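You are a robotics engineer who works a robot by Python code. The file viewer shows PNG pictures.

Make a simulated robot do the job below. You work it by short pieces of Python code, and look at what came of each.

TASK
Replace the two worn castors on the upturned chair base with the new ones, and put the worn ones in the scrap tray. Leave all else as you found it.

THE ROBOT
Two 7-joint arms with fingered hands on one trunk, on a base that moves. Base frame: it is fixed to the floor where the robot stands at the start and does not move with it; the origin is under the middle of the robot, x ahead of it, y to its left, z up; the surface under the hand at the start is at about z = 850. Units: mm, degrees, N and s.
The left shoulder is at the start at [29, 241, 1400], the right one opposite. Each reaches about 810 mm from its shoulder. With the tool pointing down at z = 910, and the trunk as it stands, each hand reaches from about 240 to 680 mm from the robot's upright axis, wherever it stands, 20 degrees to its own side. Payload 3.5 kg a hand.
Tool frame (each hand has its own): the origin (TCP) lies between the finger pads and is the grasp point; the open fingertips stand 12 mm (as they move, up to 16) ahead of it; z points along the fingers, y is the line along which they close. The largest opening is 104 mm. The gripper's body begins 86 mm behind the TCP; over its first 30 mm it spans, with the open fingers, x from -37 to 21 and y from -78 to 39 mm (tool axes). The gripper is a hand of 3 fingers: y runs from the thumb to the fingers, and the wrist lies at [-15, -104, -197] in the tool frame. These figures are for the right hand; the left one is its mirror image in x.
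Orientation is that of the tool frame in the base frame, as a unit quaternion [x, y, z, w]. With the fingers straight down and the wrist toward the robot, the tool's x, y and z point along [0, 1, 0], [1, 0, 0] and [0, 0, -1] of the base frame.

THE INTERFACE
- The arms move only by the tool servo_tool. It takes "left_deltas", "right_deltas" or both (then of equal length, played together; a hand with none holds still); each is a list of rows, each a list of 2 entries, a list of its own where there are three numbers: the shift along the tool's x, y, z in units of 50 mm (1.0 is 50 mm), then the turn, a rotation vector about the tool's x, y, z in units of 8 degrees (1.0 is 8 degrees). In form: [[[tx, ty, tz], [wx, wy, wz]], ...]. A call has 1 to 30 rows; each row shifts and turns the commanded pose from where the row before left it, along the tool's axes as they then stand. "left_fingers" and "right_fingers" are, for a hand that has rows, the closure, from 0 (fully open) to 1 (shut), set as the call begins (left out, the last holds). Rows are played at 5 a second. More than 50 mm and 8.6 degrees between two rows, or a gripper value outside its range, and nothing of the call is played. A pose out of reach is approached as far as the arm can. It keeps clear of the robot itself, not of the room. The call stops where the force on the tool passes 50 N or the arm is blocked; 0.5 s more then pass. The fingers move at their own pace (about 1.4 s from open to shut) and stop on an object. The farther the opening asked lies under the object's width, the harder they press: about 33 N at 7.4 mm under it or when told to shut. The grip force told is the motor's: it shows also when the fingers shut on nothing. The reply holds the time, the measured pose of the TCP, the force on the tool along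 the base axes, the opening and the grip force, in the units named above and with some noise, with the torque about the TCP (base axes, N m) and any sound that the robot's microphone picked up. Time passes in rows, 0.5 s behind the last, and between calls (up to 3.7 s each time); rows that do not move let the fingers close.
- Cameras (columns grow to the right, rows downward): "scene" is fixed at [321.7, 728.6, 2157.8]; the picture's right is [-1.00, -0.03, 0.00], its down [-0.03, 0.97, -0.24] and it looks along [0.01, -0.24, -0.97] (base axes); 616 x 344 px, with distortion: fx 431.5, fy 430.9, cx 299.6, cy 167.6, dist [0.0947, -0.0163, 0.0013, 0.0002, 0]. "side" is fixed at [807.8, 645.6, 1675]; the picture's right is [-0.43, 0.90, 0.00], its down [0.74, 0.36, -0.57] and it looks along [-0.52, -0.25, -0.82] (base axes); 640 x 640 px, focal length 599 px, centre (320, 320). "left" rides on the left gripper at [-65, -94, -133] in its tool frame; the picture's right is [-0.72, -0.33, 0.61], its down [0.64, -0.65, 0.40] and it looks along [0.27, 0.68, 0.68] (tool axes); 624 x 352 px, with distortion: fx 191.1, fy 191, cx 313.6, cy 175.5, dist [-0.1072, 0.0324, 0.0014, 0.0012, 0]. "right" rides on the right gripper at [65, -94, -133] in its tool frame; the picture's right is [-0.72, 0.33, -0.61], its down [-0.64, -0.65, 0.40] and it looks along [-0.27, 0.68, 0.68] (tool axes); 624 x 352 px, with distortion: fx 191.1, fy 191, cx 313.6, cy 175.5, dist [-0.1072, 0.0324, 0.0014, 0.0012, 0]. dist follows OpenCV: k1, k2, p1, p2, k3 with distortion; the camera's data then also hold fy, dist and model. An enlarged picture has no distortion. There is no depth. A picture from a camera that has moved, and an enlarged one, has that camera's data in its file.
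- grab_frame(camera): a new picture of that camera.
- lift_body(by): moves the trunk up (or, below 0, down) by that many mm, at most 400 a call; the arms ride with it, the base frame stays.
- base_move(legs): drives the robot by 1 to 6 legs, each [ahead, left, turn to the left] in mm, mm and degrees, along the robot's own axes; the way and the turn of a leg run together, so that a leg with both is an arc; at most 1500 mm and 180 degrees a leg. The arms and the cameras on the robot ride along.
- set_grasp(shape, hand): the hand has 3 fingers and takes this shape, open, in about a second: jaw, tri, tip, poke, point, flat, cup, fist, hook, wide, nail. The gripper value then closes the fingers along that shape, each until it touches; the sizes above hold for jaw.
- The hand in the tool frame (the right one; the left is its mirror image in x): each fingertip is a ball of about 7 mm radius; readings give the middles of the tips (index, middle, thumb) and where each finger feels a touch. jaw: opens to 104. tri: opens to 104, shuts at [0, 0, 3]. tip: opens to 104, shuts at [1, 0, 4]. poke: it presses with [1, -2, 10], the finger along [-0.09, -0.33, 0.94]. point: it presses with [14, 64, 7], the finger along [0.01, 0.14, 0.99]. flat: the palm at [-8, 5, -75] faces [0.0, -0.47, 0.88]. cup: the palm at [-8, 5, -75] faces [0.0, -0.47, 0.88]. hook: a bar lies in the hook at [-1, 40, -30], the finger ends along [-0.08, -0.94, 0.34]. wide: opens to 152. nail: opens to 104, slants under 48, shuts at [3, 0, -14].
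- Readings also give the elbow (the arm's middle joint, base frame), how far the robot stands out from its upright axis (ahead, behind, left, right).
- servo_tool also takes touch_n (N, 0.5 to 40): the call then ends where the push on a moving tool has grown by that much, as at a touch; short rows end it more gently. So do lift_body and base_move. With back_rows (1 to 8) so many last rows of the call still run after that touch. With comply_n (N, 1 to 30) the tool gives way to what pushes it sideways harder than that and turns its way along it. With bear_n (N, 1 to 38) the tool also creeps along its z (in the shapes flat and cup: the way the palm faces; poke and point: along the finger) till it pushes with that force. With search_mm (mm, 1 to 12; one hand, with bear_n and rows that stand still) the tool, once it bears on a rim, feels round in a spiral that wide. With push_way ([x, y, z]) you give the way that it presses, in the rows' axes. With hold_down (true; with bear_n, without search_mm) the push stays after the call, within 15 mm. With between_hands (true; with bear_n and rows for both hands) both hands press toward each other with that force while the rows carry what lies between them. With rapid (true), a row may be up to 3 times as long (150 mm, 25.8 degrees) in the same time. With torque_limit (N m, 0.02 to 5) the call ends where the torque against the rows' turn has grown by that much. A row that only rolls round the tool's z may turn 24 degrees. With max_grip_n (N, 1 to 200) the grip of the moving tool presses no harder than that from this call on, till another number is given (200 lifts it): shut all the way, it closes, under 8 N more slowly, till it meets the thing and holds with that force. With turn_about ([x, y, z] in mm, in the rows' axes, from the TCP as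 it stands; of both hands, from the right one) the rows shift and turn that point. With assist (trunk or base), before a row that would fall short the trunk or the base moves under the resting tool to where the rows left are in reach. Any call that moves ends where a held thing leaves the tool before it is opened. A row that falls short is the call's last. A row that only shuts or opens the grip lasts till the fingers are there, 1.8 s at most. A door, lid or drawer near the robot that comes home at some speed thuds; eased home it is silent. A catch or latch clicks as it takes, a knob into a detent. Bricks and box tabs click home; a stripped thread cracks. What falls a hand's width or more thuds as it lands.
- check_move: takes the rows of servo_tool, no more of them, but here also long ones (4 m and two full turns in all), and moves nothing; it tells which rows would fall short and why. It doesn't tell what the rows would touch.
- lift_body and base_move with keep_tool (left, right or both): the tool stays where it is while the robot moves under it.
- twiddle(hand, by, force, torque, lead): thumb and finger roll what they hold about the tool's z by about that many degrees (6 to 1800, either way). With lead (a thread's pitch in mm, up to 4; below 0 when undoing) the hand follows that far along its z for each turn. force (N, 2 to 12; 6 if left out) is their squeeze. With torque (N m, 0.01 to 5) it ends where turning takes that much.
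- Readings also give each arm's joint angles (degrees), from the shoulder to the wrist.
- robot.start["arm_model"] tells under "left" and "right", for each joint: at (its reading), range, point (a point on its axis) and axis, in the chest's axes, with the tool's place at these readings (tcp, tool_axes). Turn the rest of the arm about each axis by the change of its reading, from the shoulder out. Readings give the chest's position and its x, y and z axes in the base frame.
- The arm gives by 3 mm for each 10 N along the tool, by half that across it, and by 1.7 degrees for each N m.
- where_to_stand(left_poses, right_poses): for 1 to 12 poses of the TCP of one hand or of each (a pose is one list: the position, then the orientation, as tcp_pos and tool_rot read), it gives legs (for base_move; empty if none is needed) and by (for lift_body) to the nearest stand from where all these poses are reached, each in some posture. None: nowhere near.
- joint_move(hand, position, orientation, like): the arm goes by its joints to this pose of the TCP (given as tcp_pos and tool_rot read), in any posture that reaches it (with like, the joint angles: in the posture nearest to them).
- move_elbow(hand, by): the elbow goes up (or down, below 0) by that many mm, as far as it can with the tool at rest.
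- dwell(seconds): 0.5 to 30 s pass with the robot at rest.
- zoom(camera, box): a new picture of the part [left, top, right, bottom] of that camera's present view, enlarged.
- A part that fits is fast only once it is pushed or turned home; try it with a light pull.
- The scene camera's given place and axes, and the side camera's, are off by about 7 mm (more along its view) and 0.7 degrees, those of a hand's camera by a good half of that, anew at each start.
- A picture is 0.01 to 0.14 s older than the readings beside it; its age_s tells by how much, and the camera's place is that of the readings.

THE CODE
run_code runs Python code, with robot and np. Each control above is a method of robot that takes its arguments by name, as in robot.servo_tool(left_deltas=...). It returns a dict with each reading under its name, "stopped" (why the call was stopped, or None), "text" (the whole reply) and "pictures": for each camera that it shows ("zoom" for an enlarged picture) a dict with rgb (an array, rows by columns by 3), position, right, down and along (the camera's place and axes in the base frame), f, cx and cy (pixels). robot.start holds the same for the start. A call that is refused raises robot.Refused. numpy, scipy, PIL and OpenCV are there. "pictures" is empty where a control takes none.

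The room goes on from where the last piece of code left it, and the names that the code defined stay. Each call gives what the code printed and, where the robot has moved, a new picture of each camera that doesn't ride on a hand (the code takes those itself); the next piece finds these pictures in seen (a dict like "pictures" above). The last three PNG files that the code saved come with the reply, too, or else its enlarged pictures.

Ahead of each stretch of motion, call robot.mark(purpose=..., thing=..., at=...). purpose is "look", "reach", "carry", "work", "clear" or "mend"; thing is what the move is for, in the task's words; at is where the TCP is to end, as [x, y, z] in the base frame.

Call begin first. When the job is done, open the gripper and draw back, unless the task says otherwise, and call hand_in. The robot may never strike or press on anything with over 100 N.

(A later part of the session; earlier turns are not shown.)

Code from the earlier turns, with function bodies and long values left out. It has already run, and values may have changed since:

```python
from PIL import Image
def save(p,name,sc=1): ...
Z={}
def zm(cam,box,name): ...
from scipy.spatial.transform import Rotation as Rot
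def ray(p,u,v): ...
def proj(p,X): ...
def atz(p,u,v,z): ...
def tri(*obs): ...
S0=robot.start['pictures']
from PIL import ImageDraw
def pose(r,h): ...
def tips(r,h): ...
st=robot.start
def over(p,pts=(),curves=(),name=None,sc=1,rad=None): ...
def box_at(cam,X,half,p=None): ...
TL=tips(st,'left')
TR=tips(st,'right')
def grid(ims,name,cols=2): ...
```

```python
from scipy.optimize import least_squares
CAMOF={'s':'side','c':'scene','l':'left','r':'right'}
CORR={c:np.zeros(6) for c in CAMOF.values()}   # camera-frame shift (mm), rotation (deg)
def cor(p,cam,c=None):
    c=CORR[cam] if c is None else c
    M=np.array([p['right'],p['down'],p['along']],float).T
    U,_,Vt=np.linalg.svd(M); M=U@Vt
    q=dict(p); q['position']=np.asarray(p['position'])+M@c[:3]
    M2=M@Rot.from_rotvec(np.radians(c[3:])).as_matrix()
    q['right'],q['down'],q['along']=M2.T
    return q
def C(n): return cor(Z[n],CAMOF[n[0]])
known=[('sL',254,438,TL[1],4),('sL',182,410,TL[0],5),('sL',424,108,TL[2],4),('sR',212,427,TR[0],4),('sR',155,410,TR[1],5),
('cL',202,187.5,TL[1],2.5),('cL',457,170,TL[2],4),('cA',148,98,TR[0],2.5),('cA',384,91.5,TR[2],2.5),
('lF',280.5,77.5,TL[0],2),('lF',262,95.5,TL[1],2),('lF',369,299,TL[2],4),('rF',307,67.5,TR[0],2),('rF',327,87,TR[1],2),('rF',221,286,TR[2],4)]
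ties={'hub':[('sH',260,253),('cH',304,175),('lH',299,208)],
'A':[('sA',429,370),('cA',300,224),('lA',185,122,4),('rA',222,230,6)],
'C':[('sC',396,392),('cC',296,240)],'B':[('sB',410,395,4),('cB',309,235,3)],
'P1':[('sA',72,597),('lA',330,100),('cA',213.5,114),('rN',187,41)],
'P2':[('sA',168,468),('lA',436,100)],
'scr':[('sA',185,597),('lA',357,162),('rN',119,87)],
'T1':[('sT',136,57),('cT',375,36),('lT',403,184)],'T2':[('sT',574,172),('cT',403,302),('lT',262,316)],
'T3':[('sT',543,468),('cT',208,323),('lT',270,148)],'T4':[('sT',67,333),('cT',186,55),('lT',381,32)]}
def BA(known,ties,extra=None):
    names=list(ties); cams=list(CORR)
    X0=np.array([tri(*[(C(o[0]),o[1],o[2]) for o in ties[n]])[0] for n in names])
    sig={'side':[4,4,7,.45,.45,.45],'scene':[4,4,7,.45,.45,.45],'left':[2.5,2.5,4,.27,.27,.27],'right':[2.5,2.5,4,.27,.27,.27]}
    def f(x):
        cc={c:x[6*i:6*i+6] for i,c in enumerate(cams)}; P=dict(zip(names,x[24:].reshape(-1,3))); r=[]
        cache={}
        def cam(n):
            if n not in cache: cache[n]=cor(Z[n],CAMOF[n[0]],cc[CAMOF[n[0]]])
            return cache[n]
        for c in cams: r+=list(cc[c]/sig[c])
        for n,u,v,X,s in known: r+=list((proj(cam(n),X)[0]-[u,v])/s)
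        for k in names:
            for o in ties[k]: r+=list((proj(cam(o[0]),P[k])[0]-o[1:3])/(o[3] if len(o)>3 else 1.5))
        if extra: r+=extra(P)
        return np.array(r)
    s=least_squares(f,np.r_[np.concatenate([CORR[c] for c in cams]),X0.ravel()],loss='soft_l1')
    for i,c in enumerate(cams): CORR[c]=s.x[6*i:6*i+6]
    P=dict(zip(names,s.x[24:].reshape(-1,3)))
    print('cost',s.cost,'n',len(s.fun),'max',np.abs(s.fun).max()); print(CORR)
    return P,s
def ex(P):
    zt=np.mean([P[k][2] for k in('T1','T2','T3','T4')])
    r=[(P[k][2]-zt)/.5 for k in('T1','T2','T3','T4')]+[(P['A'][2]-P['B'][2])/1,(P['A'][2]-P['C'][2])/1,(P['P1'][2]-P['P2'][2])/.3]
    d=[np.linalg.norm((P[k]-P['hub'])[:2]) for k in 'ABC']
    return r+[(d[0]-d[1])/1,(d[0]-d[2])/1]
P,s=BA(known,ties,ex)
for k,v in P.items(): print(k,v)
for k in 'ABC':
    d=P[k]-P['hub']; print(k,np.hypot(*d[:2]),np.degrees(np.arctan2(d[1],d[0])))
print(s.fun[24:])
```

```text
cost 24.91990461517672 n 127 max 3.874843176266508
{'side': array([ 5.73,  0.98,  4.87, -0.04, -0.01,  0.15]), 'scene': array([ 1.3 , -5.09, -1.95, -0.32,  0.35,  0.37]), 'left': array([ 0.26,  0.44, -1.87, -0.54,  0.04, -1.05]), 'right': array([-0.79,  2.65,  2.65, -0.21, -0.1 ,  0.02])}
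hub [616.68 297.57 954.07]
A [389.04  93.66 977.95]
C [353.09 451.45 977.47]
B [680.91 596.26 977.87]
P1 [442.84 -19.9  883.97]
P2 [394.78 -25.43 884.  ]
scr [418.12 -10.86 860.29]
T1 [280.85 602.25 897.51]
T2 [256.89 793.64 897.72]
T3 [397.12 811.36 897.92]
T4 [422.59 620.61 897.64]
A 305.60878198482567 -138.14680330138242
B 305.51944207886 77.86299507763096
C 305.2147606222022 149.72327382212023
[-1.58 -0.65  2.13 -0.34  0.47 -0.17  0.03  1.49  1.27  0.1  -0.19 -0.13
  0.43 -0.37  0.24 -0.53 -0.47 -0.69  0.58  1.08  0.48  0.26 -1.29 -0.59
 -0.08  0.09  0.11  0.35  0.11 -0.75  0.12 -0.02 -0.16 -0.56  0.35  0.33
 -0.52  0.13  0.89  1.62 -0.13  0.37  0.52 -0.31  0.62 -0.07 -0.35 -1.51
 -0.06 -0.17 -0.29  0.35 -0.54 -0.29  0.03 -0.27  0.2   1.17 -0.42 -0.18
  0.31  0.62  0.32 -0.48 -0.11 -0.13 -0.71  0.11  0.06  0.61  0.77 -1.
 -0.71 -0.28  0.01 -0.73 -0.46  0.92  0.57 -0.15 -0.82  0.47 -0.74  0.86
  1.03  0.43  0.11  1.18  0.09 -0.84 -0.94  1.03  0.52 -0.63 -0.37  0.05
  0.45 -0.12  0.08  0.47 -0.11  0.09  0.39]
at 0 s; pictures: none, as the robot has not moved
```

```python
def circ(c,n,r,N=48):
    n=np.asarray(n,float); n=n/np.linalg.norm(n); a=np.cross(n,[0.3,0.5,0.81]); a/=np.linalg.norm(a); b=np.cross(n,a)
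    t=np.linspace(0,2*np.pi,N+1)[:,None]; return np.asarray(c)+r*(np.cos(t)*a+np.sin(t)*b)
G=dict(e=21,h=39,R=25,w=22,wi=7,cap=8)
def cframe(psi):  # psi: heading from stem to wheel axle (deg)
    t=np.array([np.cos(np.radians(psi)),np.sin(np.radians(psi)),0]); return t,np.cross([0,0,1],t)
def cmodel(S,psi,g=None,boss=True):
    g=g or G; t,n=cframe(psi); W=S+t*g['e']+[0,0,g['h']]; cs=[]
    for sg in(1,-1):
        cs+=[circ(W+sg*n*(g['w']-3),n,g['R']),circ(W+sg*n*(g['wi']+2),n,g['R']),circ(W+sg*n*g['w'],n,g['cap'])]
    cs+=[circ(S+[0,0,2],[0,0,1],11)]
    if boss: cs+=[circ(S,[0,0,1],17)]
    return cs
def f(x):
    e,h,w,pa,pb,pc=x; r=[]
    def cap(S,psi,sg):
        t,n=cframe(psi); return S+t*e+[0,0,h]+sg*n*w
    r+=list(proj(C('sA'),cap(P['A'],pa,1))[0]-[262,306]); r+=list(proj(C('rA'),cap(P['A'],pa,-1))[0]-[310,245])
    r+=list(proj(C('sB'),cap(P['B'],pb,1))[0]-[255,437]); r+=list(proj(C('cB'),cap(P['B'],pb,-1))[0]-[335,173])
    r+=list(proj(C('sC'),cap(P['C'],pc,1))[0]-[273,339])
    return r
s=least_squares(f,[21,39,22,-90,-90,-90]); print(s.x,s.fun)
e,h,w,pa,pb,pc=s.x; G.update(e=e,h=h,w=w)
for k,(n1,n2) in dict(A=('cA',[(291,103),(299,215)]),B=('cB',[(275,130),(277,245)]),C=('cC',[(287,126),(295,228)])).items():
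    a,b=[atz(C(n1),*q,1020) for q in n2]; print(k,a,b,np.degrees(np.arctan2(*(a-b)[1::-1])))
grid([over(C('sA'),curves=cmodel(P['A'],pa)),over(C('sB'),curves=cmodel(P['B'],pb)),over(C('sC'),curves=cmodel(P['C'],pc)),over(C('rA'),curves=cmodel(P['A'],pa))],'g1.png')
grid([over(C('cA'),curves=cmodel(P['A'],pa)),over(C('cB'),curves=cmodel(P['B'],pb)),over(C('cC'),curves=cmodel(P['C'],pc)),over(C('lA'),curves=cmodel(P['A'],pa))],'g2.png')
```

```text
[ 20.02  41.1   23.11 -81.68 -84.73 -83.69] [-2.92  1.2   0.12  1.65  1.31 -0.48 -0.95  1.43  1.62 -1.14]
A [ 393.45   51.85 1020.  ] [ 387.88  110.21 1020.  ] -84.54883664887234
B [ 686.46  555.71 1020.  ] [ 680.94  604.87 1020.  ] -83.586997852441
C [ 356.97  410.42 1020.  ] [ 352.24  456.86 1020.  ] -84.19010937000358
at 0 s; pictures: g1.png, g2.png
```

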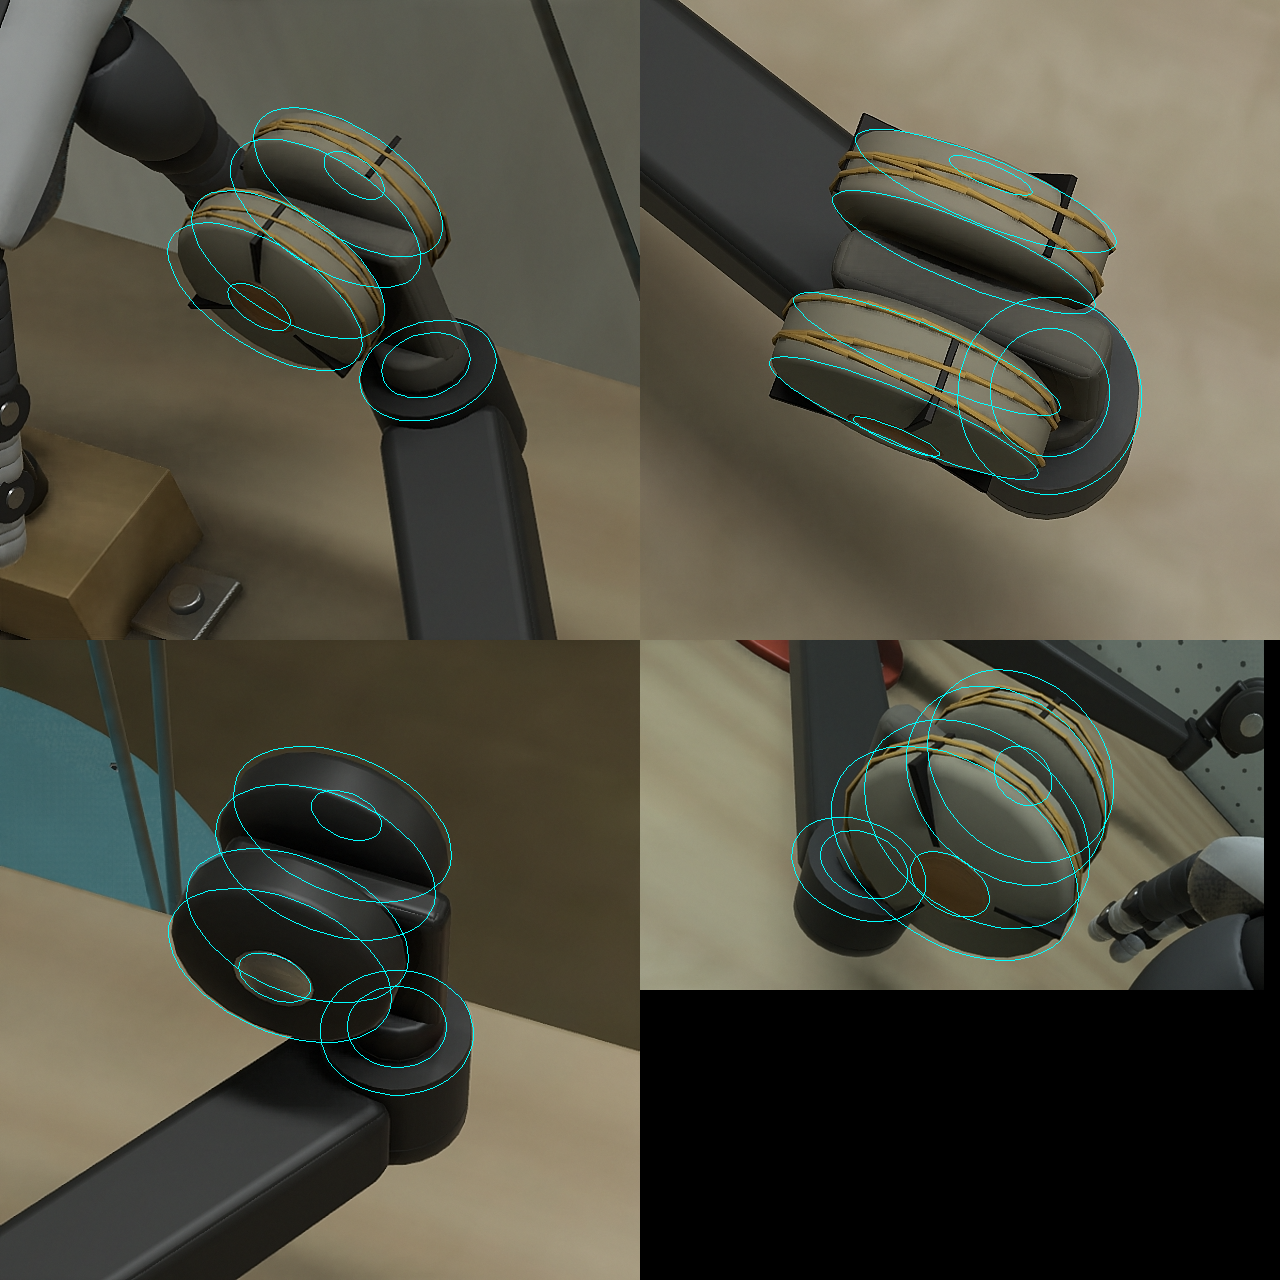

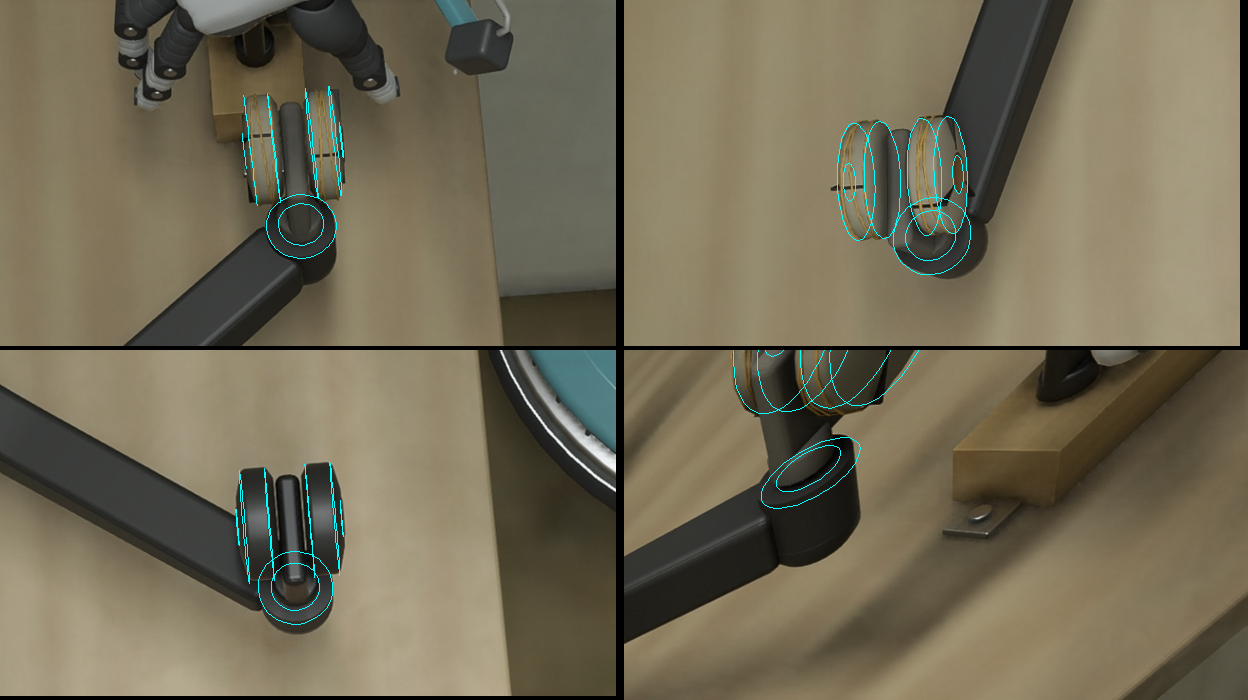

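```python
G.update(R=24.5,w=22.8)
zb=884
N1=atz(C('cA'),254,47,zb+3); print('N1',N1, atz(C('lA'),441,38,zb+3))
t,n=cframe(-84)
for q in [(315,193),(457,278)]:
    W=atz(C('rN'),*q,zb+G['h']); print(W, W+n*G['w']-t*G['e'])
zm('scene',[110,0,210,56],'cE'); zm('scene',[40,92,140,148],'cD'); zm('scene',[222,0,322,56],'cN')
N1=np.array([N1[0],N1[1],zb]); W=atz(C('rN'),457,278,zb+G['h']); N2=W+n*G['w']-t*G['e']; N2[2]=zb
grid([over(C('cE')),over(C('cD')),over(C('cN'),curves=cmodel(N1,-84,boss=False)+cmodel(N2,-84,boss=False)),over(C('rN'),curves=cmodel(N1,-84,boss=False)+cmodel(N2,-84,boss=False))],'g1.png')
```

```text
N1 [422.68 -59.25 887.  ] [420.82 -53.85 887.  ]
[399.37 -74.36 925.1 ] [419.95 -52.06 925.1 ]
[ 407.34 -158.52  925.1 ] [ 427.93 -136.23  925.1 ]
at 0 s; pictures: cD.png, cN.png, g1.png
```

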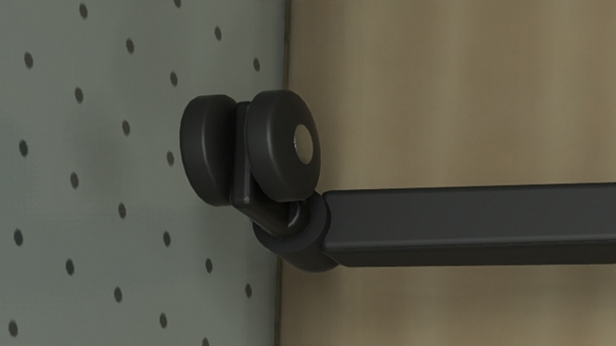

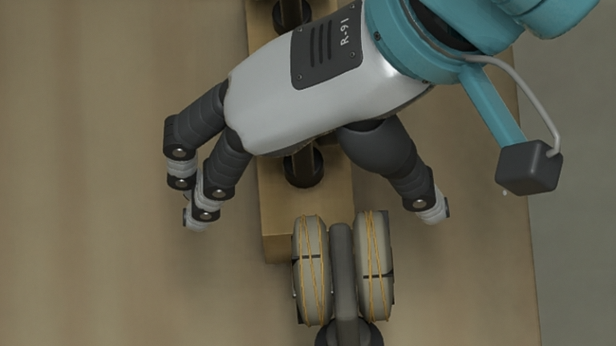

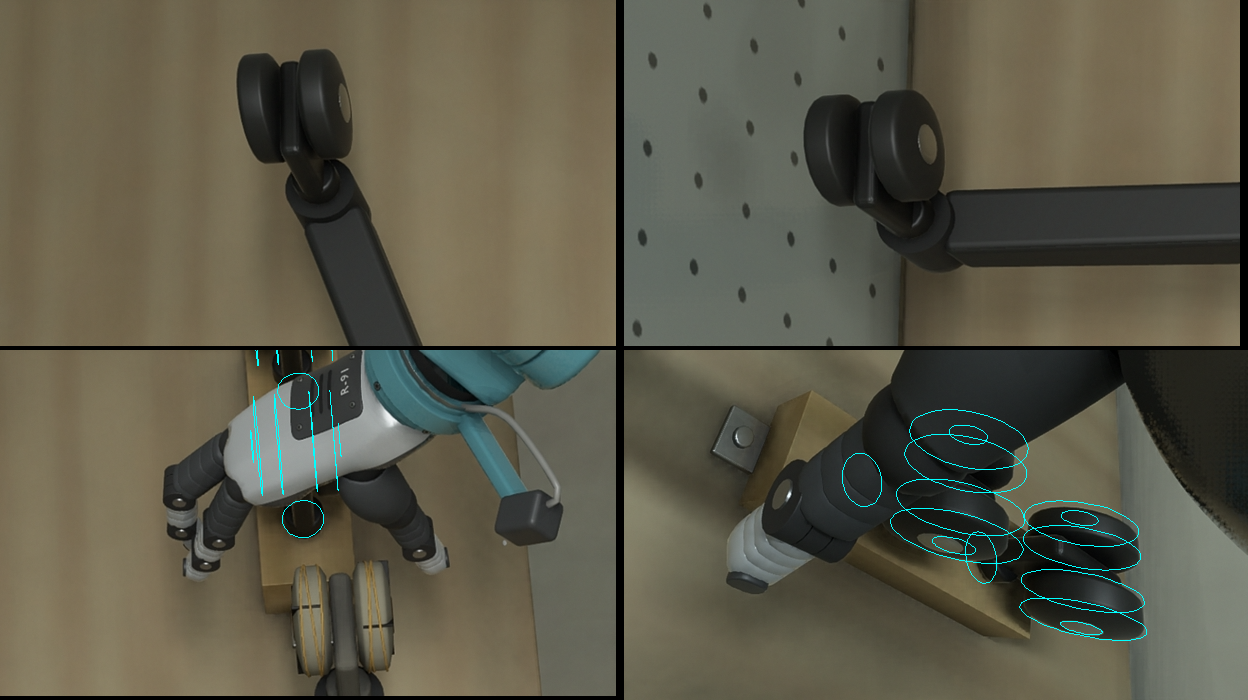

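```python
from scipy.interpolate import CubicSpline, PchipInterpolator
from scipy.spatial.transform import Slerp
print('N1',tri((C('cN'),303,168),(C('lA'),441,38)),'N2',tri((C('cN'),292,12),(C('rN'),378,218)))
R0=Rot.from_matrix(np.array([[0,1,0],[1,0,0],[0,0,-1]]).T)
def Rz(a): return Rot.from_euler('z',a,degrees=True)
def down(yaw): return Rz(yaw)*R0
last=robot.start
def torows(p0,r0,ps,rs):
    rows=[]
    for p,r in zip(ps,rs):
        rows.append([(r0.inv().apply(p-p0)/50).tolist(),(np.degrees((r0.inv()*r).as_rotvec())/8).tolist()]); p0,r0=p,r
    return rows
def path(p0,r0,way,n=None,step=36,rstep=6.5):
    """way: list of (pos, rot or None). Smooth path with eased ends."""
    pts=[np.asarray(p0,float)]+[np.asarray(w[0],float) for w in way]
    d=np.r_[0,np.cumsum([max(np.linalg.norm(b-a),1e-3) for a,b in zip(pts,pts[1:])])]
    sp=PchipInterpolator(d,np.array(pts)) if len(pts)>2 else (lambda s: pts[0]+np.outer(s/d[-1],pts[1]-pts[0]))
    ki=[0]+[i+1 for i,w in enumerate(way) if w[1] is not None]; kr=[r0]+[w[1] for w in way if w[1] is not None]
    if ki[-1]!=len(way): ki.append(len(way)); kr.append(kr[-1])
    sl=Slerp(d[ki],Rot.concatenate(kr))
    def mk(n):
        v=np.minimum(1,np.minimum((np.arange(n)+.7)/2.7,(n-np.arange(n)-.4)/3.2)); s=np.clip(np.cumsum(v)/v.sum()*d[-1],0,d[-1])
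        return sp(s),sl(s)
    if n is None:
        for n in range(2,80):
            ps,rs=mk(n); r=np.array(torows(p0,r0,ps,rs))
            if np.linalg.norm(r[:,0],axis=1).max()*50<=step and np.linalg.norm(r[:,1],axis=1).max()*8<=rstep: break
    return mk(n)
def plan(hand,way,n=None,frm=None,**k):
    p0,r0=frm or pose(last,hand); ps,rs=path(p0,r0,way,n,**k); return torows(p0,r0,ps,rs)
def show(r,hands=('left','right')):
    print('t',r.get('time_s'),'stopped:',r['stopped'])
    for h in hands:
        p,R=pose(r,h); print(h,p,'rot',np.degrees((R*R0.inv()).as_rotvec()),'F',r[h+'_wrist_force'],'T',r[h+'_ft_torque'],'open',r[h+'_opening'],'grip',r[h+'_finger_force'])
    std=set(robot.start.keys())
    for l in r['text'].split('\n'):
        if l.split(':')[0] not in std: print('  |',l)
def servo(**k):
    global last
    last=robot.servo_tool(**k); show(last); return last
t,n=cframe(-84)
def grasp_pt(S,psi=-84,back=5): 
    t,n=cframe(psi); return S+t*(G['e']-back)+[0,0,G['h']]
N1=np.array([421.5,-57,884.]); N2=np.array([430.3,-141,884.])
gA=grasp_pt(P['A']); gB=grasp_pt(P['B']); gN1=grasp_pt(N1); gN2=grasp_pt(N2); print(gA,gB,gN1,gN2)
RG=down(6)
Lr=plan('left',[([330,190,1075],None),(gA+[0,0,50],RG)]); Rr=plan('right',[([421,-60,980],None),(gN2+[0,0,48],RG)],n=len(Lr))
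print(len(Lr)); print(robot.check_move(left_deltas=Lr,right_deltas=Rr)['text'])
Tc=(P['T1']+P['T2']+P['T3']+P['T4'])/4; print('tray',Tc)
RT=RG*Rot.from_euler('y',30,degrees=True); print(RT.apply([0,0,1]))
def L7(p,R): return list(map(float,p))+list(map(float,R.as_quat()))
print(robot.where_to_stand(left_poses=[L7(gA,RG),L7(gA+[0,0,80],RG),L7([343,670,905],RT)],right_poses=[L7(gA,RG),L7(gA+[0,0,50],RG),L7(gN2,RG),L7(gN1,RG)])['text'])
print(robot.where_to_stand(left_poses=[L7(gB,RG),L7(gB+[0,0,80],RG),L7([335,750,905],RT)],right_poses=[L7(gB,RG),L7(gB+[0,0,50],RG)])['text'])
```

```text
N1 (array([423.62, -59.33, 884.15]), array([1.68, 1.68])) N2 (array([ 432.66, -156.77,  881.16]), array([0.57, 0.57]))
[ 390.61   78.73 1019.05] [ 682.48  581.33 1018.97] [423.07 -71.94 925.1 ] [ 431.87 -155.94  925.1 ]
12
left hand would fall short: row 1, 2, 3, 4, 5, 6 (row 1: joint 4 at its end (1 is at the shoulder); short by 6.0 mm and 0.0 degrees; another posture of the arm reaches the last pose; with assist the robot looks for a place from which the rows are in reach)
left fingertips at the last pose, as now bent (base frame): [[450.0, 79.0, 1066.0], [449.0, 96.0, 1065.0], [333.0, 73.0, 1067.0]]
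right fingertips at the last pose, as now bent (base frame): [[488.0, -144.0, 970.0], [491.0, -161.0, 969.0], [373.0, -163.0, 971.0]]
tray [339.36 706.96 897.7 ]
[-0.05  0.5  -0.87]
legs: []
by: -100.0
legs: [[150.0, 450.0, 0.0], [0.0, 0.0, 15.0]]
by: -100.0
at 0 s; pictures: scene, side
```

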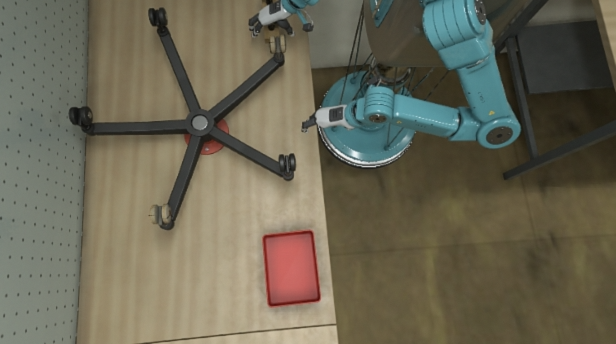

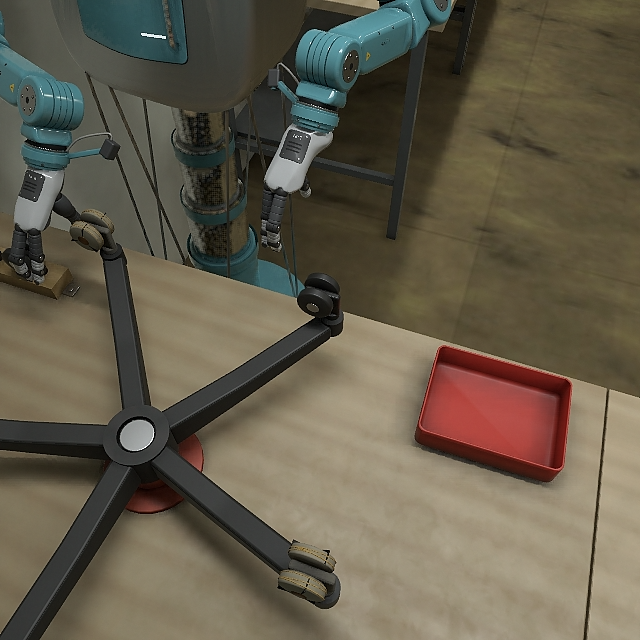

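```python
N1=np.array([423,-58.5,881.]); N2=np.array([432.3,-150,881.]); gN1=grasp_pt(N1); gN2=grasp_pt(N2)
Lr=plan('left',[([315,295,1030],None),([378,180,1066],None),(gA+[0,0,50],RG)]); Rr=plan('right',[([421,-60,978],None),(gN2+[0,0,50],RG)],n=len(Lr))
print(len(Lr)); print(robot.check_move(left_deltas=Lr,right_deltas=Rr)['text'])
def chk(hand,poses,frm=None):
    p0,r0=frm or pose(last,hand)
    rows=torows(p0,r0,[np.array(p,float) for p,_ in poses],[r for _,r in poses])
    print(robot.check_move(**{hand+'_deltas':rows})['text'])
pre=[([315,295,1030],down(2)),([378,180,1066],RG),(gA+[0,0,50],RG),(gA,RG),(gA+[0,0,50],RG),([400,200,1120],RG),([390,330,1130],RG),([370,450,1130],RG),([350,600,1080],RG)]
for tilt,yaw in[(0,6),(0,35),(20,6),(30,6),(30,30)]:
    R=down(yaw)*Rot.from_euler('y',tilt,degrees=True); print('---',tilt,yaw)
    chk('left',pre+[([343,670,980],R),([343,670,910],R)])
```

```text
13
every row is in reach
left fingertips at the last pose, as now bent (base frame): [[450.0, 79.0, 1066.0], [449.0, 96.0, 1065.0], [333.0, 73.0, 1067.0]]
right fingertips at the last pose, as now bent (base frame): [[490.0, -153.0, 969.0], [493.0, -170.0, 968.0], [375.0, -172.0, 970.0]]
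--- 0 6
left hand would fall short: row 4 (row 4: the arm would meet the other arm; short by 38.0 mm and 0.0 degrees; another posture of the arm reaches the last pose; with assist the robot looks for a place from which the rows are in reach)
left fingertips at the last pose, as now bent (base frame): [[402.0, 670.0, 908.0], [402.0, 687.0, 907.0], [285.0, 664.0, 909.0]]
--- 0 35
left hand would fall short: row 4 (row 4: the arm would meet the other arm; short by 38.0 mm and 0.0 degrees; another posture of the arm reaches the last pose; with assist the robot looks for a place from which the rows are in reach)
left fingertips at the last pose, as now bent (base frame): [[395.0, 699.0, 908.0], [386.0, 713.0, 907.0], [296.0, 636.0, 909.0]]
--- 20 6
left hand would fall short: row 4 (row 4: the arm would meet the other arm; short by 38.0 mm and 0.0 degrees; another posture of the arm reaches the last pose; with assist the robot looks for a place from which the rows are in reach)
left fingertips at the last pose, as now bent (base frame): [[402.0, 672.0, 906.0], [401.0, 688.0, 911.0], [285.0, 665.0, 909.0]]
--- 30 6
left hand would fall short: row 4 (row 4: the arm would meet the other arm; short by 38.0 mm and 0.0 degrees; another posture of the arm reaches the last pose; with assist the robot looks for a place from which the rows are in reach)
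left fingertips at the last pose, as now bent (base frame): [[402.0, 673.0, 905.0], [401.0, 688.0, 913.0], [285.0, 665.0, 909.0]]
--- 30 30
left hand would fall short: row 4 (row 4: the arm would meet the other arm; short by 38.0 mm and 0.0 degrees; another posture of the arm reaches the last pose; with assist the robot looks for a place from which the rows are in reach)
left fingertips at the last pose, as now bent (base frame): [[396.0, 696.0, 905.0], [389.0, 710.0, 913.0], [292.0, 642.0, 909.0]]
at 0 s; pictures: scene, side
```

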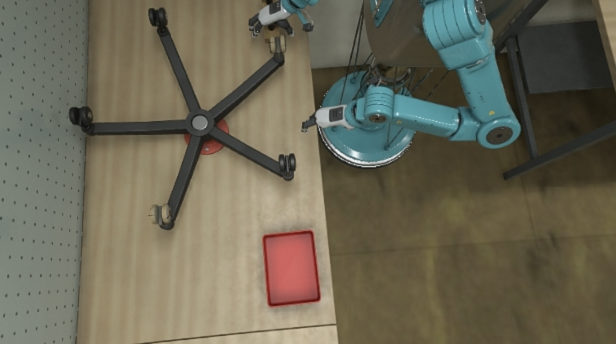

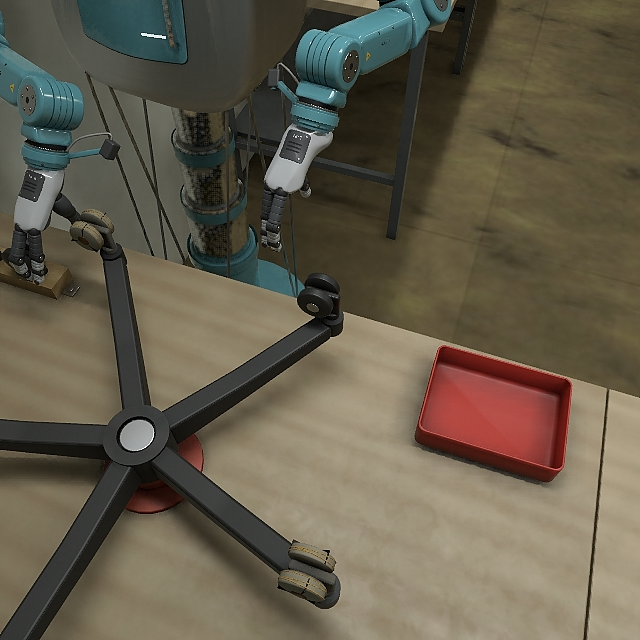

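```python
robot.mark(purpose='reach',thing='near worn castor (left hand) and a new castor (right hand)',at=list(map(float,gA)))
servo(left_deltas=Lr,right_deltas=Rr,left_fingers=0.1,right_fingers=0.1)
def hz(cam,X,half,name):
    p=robot.grab_frame(camera=cam)['pictures'][cam]; Z[name+'_full']=p
    return zm(cam,box_at(cam,X,half,cor(p,cam)),name)
hz('left',gA-[0,0,10],110,'l1'); hz('right',gN2-[0,0,10],110,'r1'); hz('side',gA+[0,0,15],80,'s1'); hz('scene',gA,70,'c1')
grid([over(C('l1'),curves=cmodel(P['A'],-84),sc=2),over(C('r1'),curves=cmodel(N1,-84,boss=False)+cmodel(N2,-84,boss=False),sc=2)],'g1.png',1)
grid([over(C('s1'),tips(last,'left'),curves=cmodel(P['A'],-84),rad=7),over(C('c1'),tips(last,'left'),curves=cmodel(P['A'],-84),rad=7)],'g2.png')
save(Z['r1'],'g3.png',2)
```

```text
t 1.5 stopped: stopped in row 5 (right hand): the arm was blocked (forearm on something outside); the commanded pose is now the measured one
left [ 312.1  297.8 1029.8] rot [-0.08  0.08  1.38] F [-0.9, -0.6, -0.5] T [-0.02, -0.01, 0.0] open 93.9 grip 0.2
right [414.2 -31.8 973.3] rot [ 0.08 -0.24  1.46] F [-0.4, 0.5, 0.4] T [-0.01, -0.03, -0.01] open 94.2 grip 0.1
  | left joints allow a turn about the tool's z of: [250.0, -50.0]
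  | right joints allow a turn about the tool's z of: [60.0, -170.0]
  | the right forearm leant on something, up to 20 N
  | stops so far: 1
  | stopped in row 5 (right hand): the arm was blocked (forearm on something outside); the commanded pose is now the measured one
at 1 s; pictures: scene, side, g1.png, g2.png, g3.png
```

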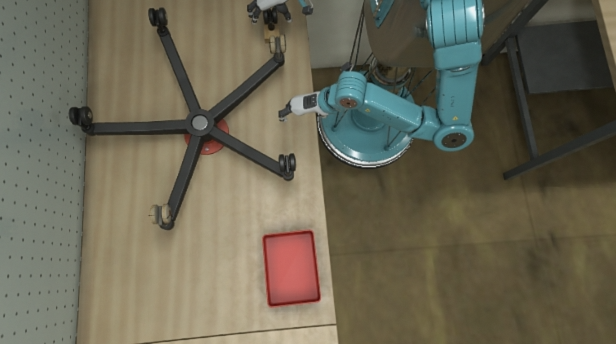

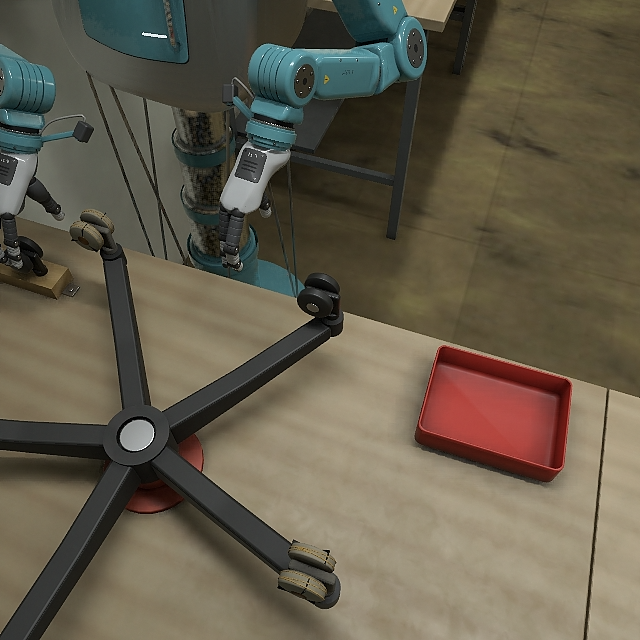

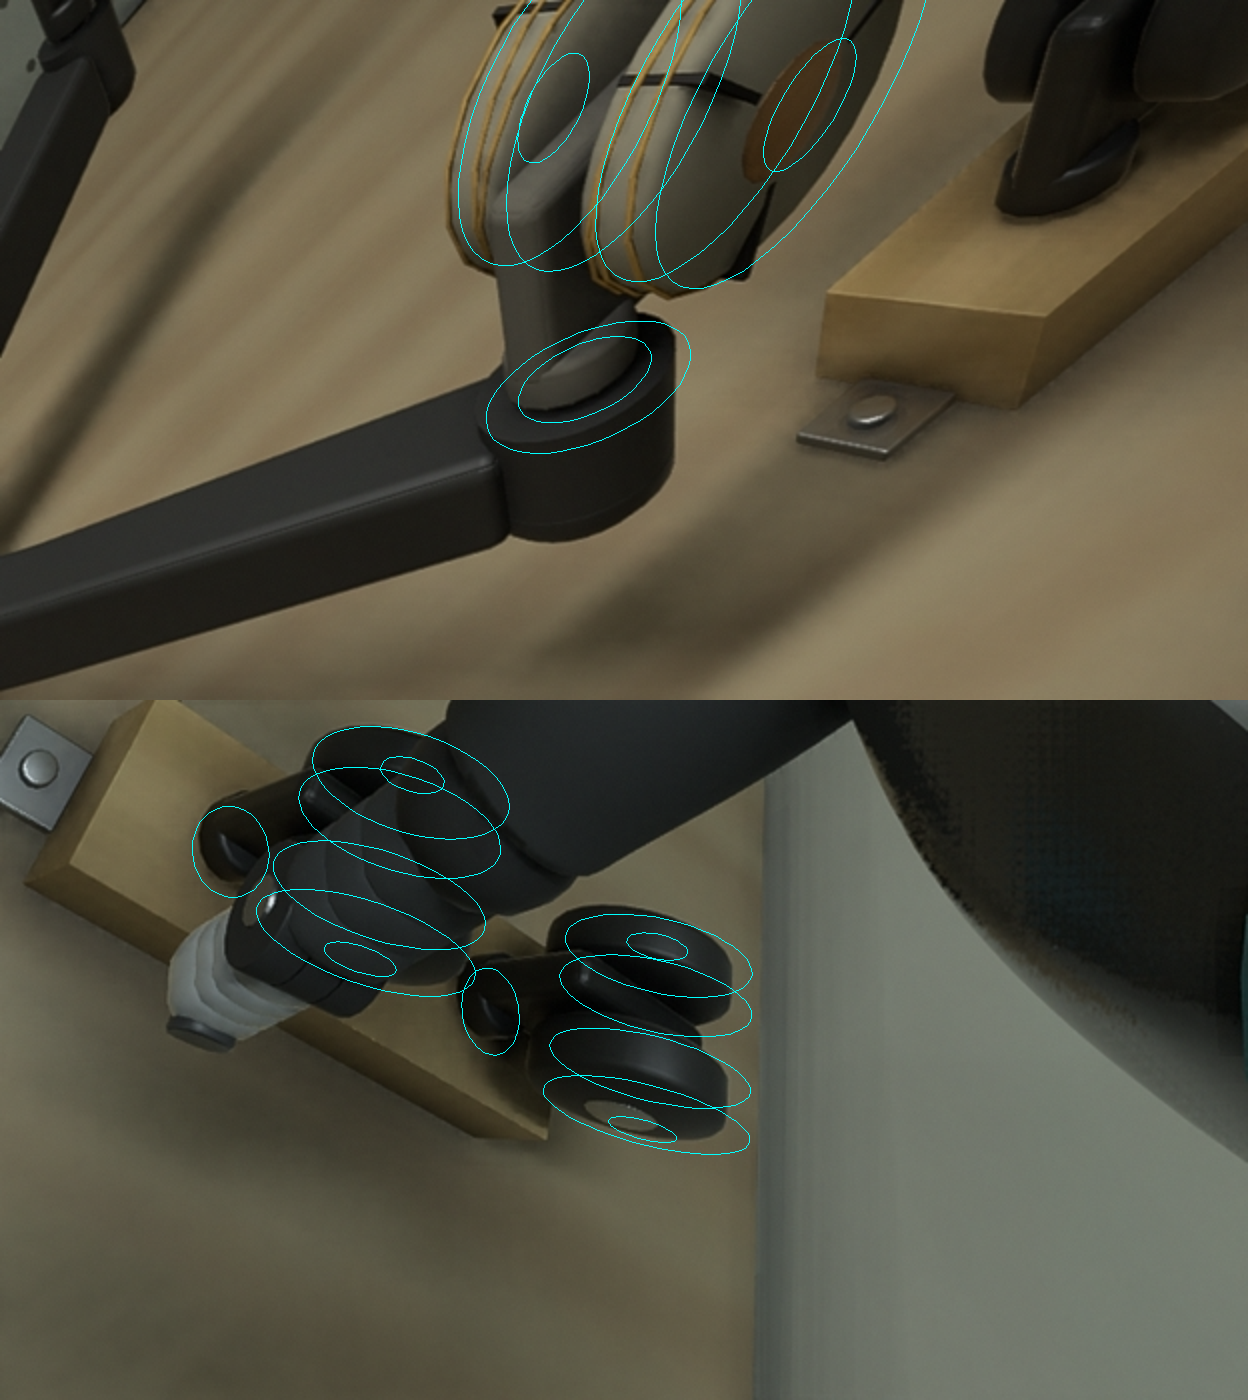

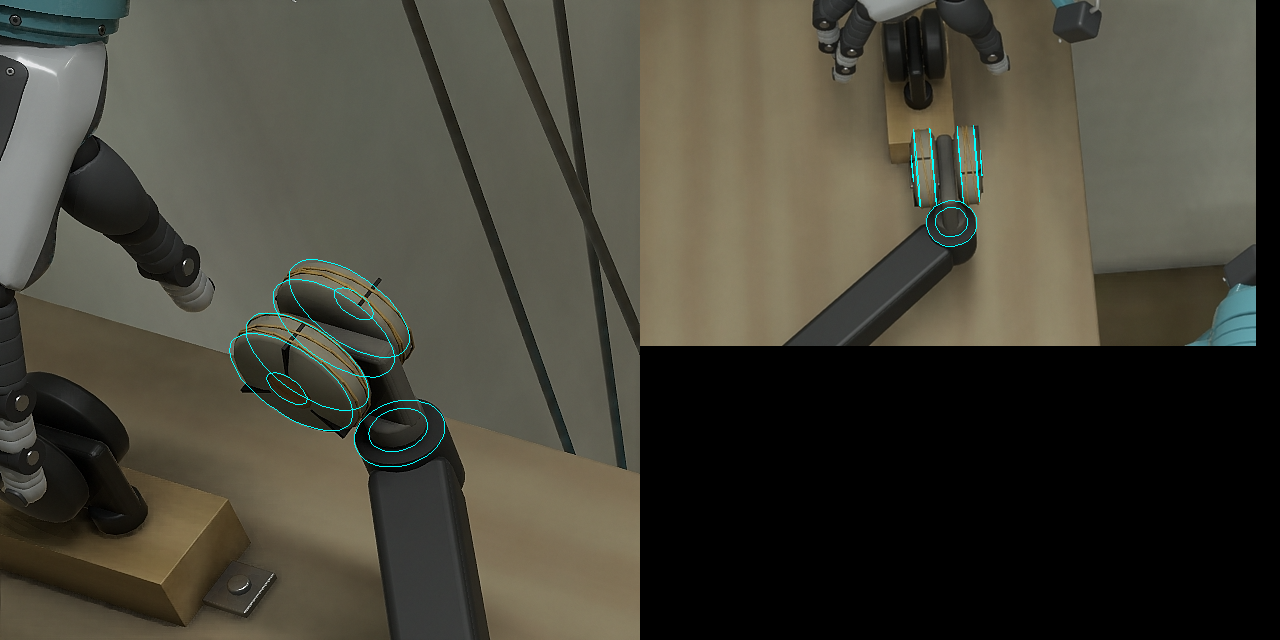

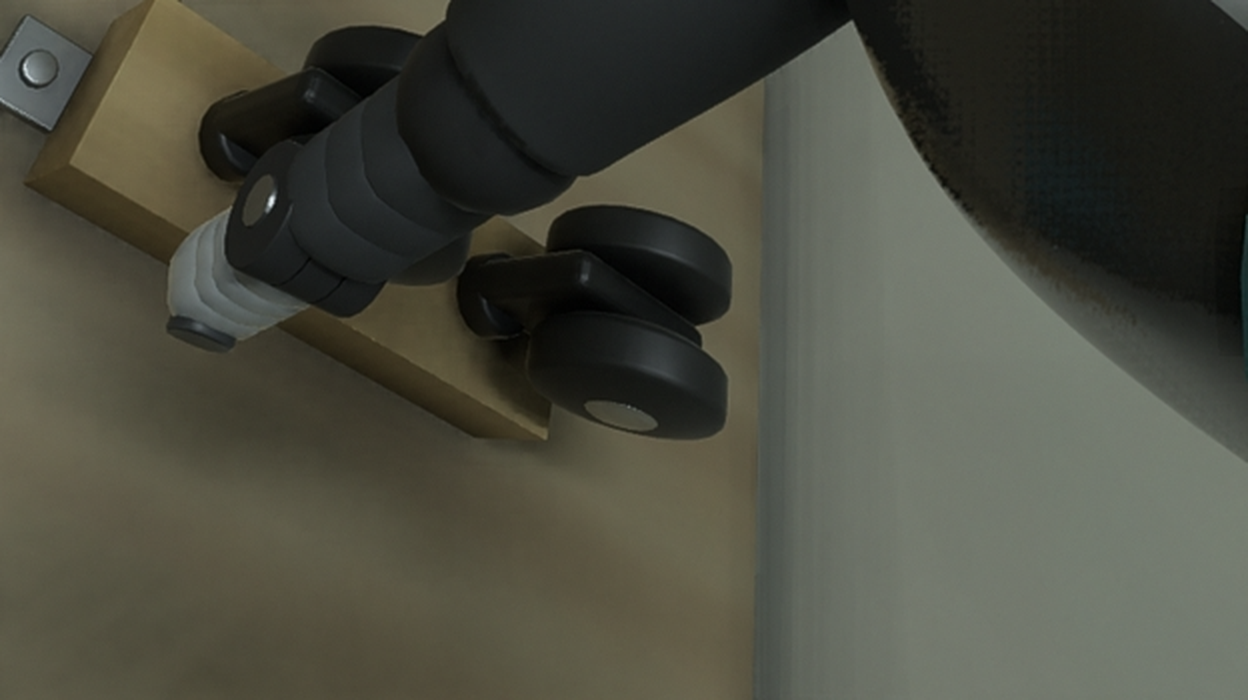

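```python
print(last['text'])
sc=cor(seen['scene'],'scene')
for q in [(500,296),(616,289)]: print('wall/floor',atz(C('cA'),*q,0))
for q in [(316,68),(370,65),(520,23),(598,18)]: print('wall/floor?',atz(sc,*q,0))
for q in [(765,80),(755,690)]: print('wall/bench',atz(C('r1'),q[0]/2,q[1]/2,852))
for q in [(310,0),(336,324)]: print('bench edge',atz(sc,*q,852))
r=robot.grab_frame(camera='right')['pictures']['right']; save(r,'r.png',2); Z['r1f']=r
r=robot.grab_frame(camera='left')['pictures']['left']; save(r,'l.png',2); Z['l1f']=r
zm('scene',[290,0,616,182],'cW')
```

```text
time_s: 1.5
left_tcp_pos: [312.1, 297.8, 1029.8]
left_tool_rot: [0.699, 0.716, -0.001, 0.0]
left_wrist_force: [-0.9, -0.6, -0.5]
left_ft_torque: [-0.02, -0.01, 0.0]
left_opening: 93.9
left_finger_force: 0.2
left_shape: jaw
left_fingertips: [[-6.7, 54.6, 3.5], [11.2, 53.7, 4.1], [0.6, -55.3, 3.9]]
left_joint angles: [-21.0, 23.5, 6.6, 138.8, 17.1, -79.0, 14.9]
left_elbow: [-48.2, 365.5, 1135.4]
right_tcp_pos: [414.2, -31.8, 973.3]
right_tool_rot: [0.698, 0.716, 0.002, 0.001]
right_wrist_force: [-0.4, 0.5, 0.4]
right_ft_torque: [-0.01, -0.03, -0.01]
right_opening: 94.2
right_finger_force: 0.1
right_shape: jaw
right_fingertips: [[5.6, 53.6, 4.1], [-10.8, 54.0, 4.2], [0.4, -53.8, 3.1]]
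right_joint angles: [34.9, 18.1, -69.5, 102.0, 3.3, -82.7, 69.1]
right_elbow: [198.7, -311.4, 1161.6]
left joints allow a turn about the tool's z of: [250.0, -50.0]
right joints allow a turn about the tool's z of: [60.0, -170.0]
the right forearm leant on something, up to 20 N
trunk travel left (down, up): [-495.0, 259.0]
robot x, y, heading: [0.3, 2.1, -0.0]
stands out: [489.0, 240.0, 430.0, 370.0]
chest position: [8.6, 2.4, 1399.7]
chest axes: [[0.9997, -0.0001, -0.0234], [0.0001, 1.0, -0.0011], [0.0234, 0.001, 0.9997]]
stops so far: 1
stopped in row 5 (right hand): the arm was blocked (forearm on something outside); the commanded pose is now the measured one
wall/floor [ 268.43 -363.81    0.  ]
wall/floor [ 166.07 -372.7     0.  ]
wall/floor? [ 242.36 -366.62    0.  ]
wall/floor? [ -50.96 -389.17    0.  ]
wall/floor? [-864.69 -643.52    0.  ]
wall/floor? [-1269.04  -669.75     0.  ]
wall/bench [ 630.02 -297.89  852.  ]
wall/bench [ 401.34 -318.54  852.  ]
bench edge [ 296.54 -186.38  852.  ]
bench edge [209.14 857.7  852.  ]
at 1 s; pictures: r.png, l.png, cW.png
```

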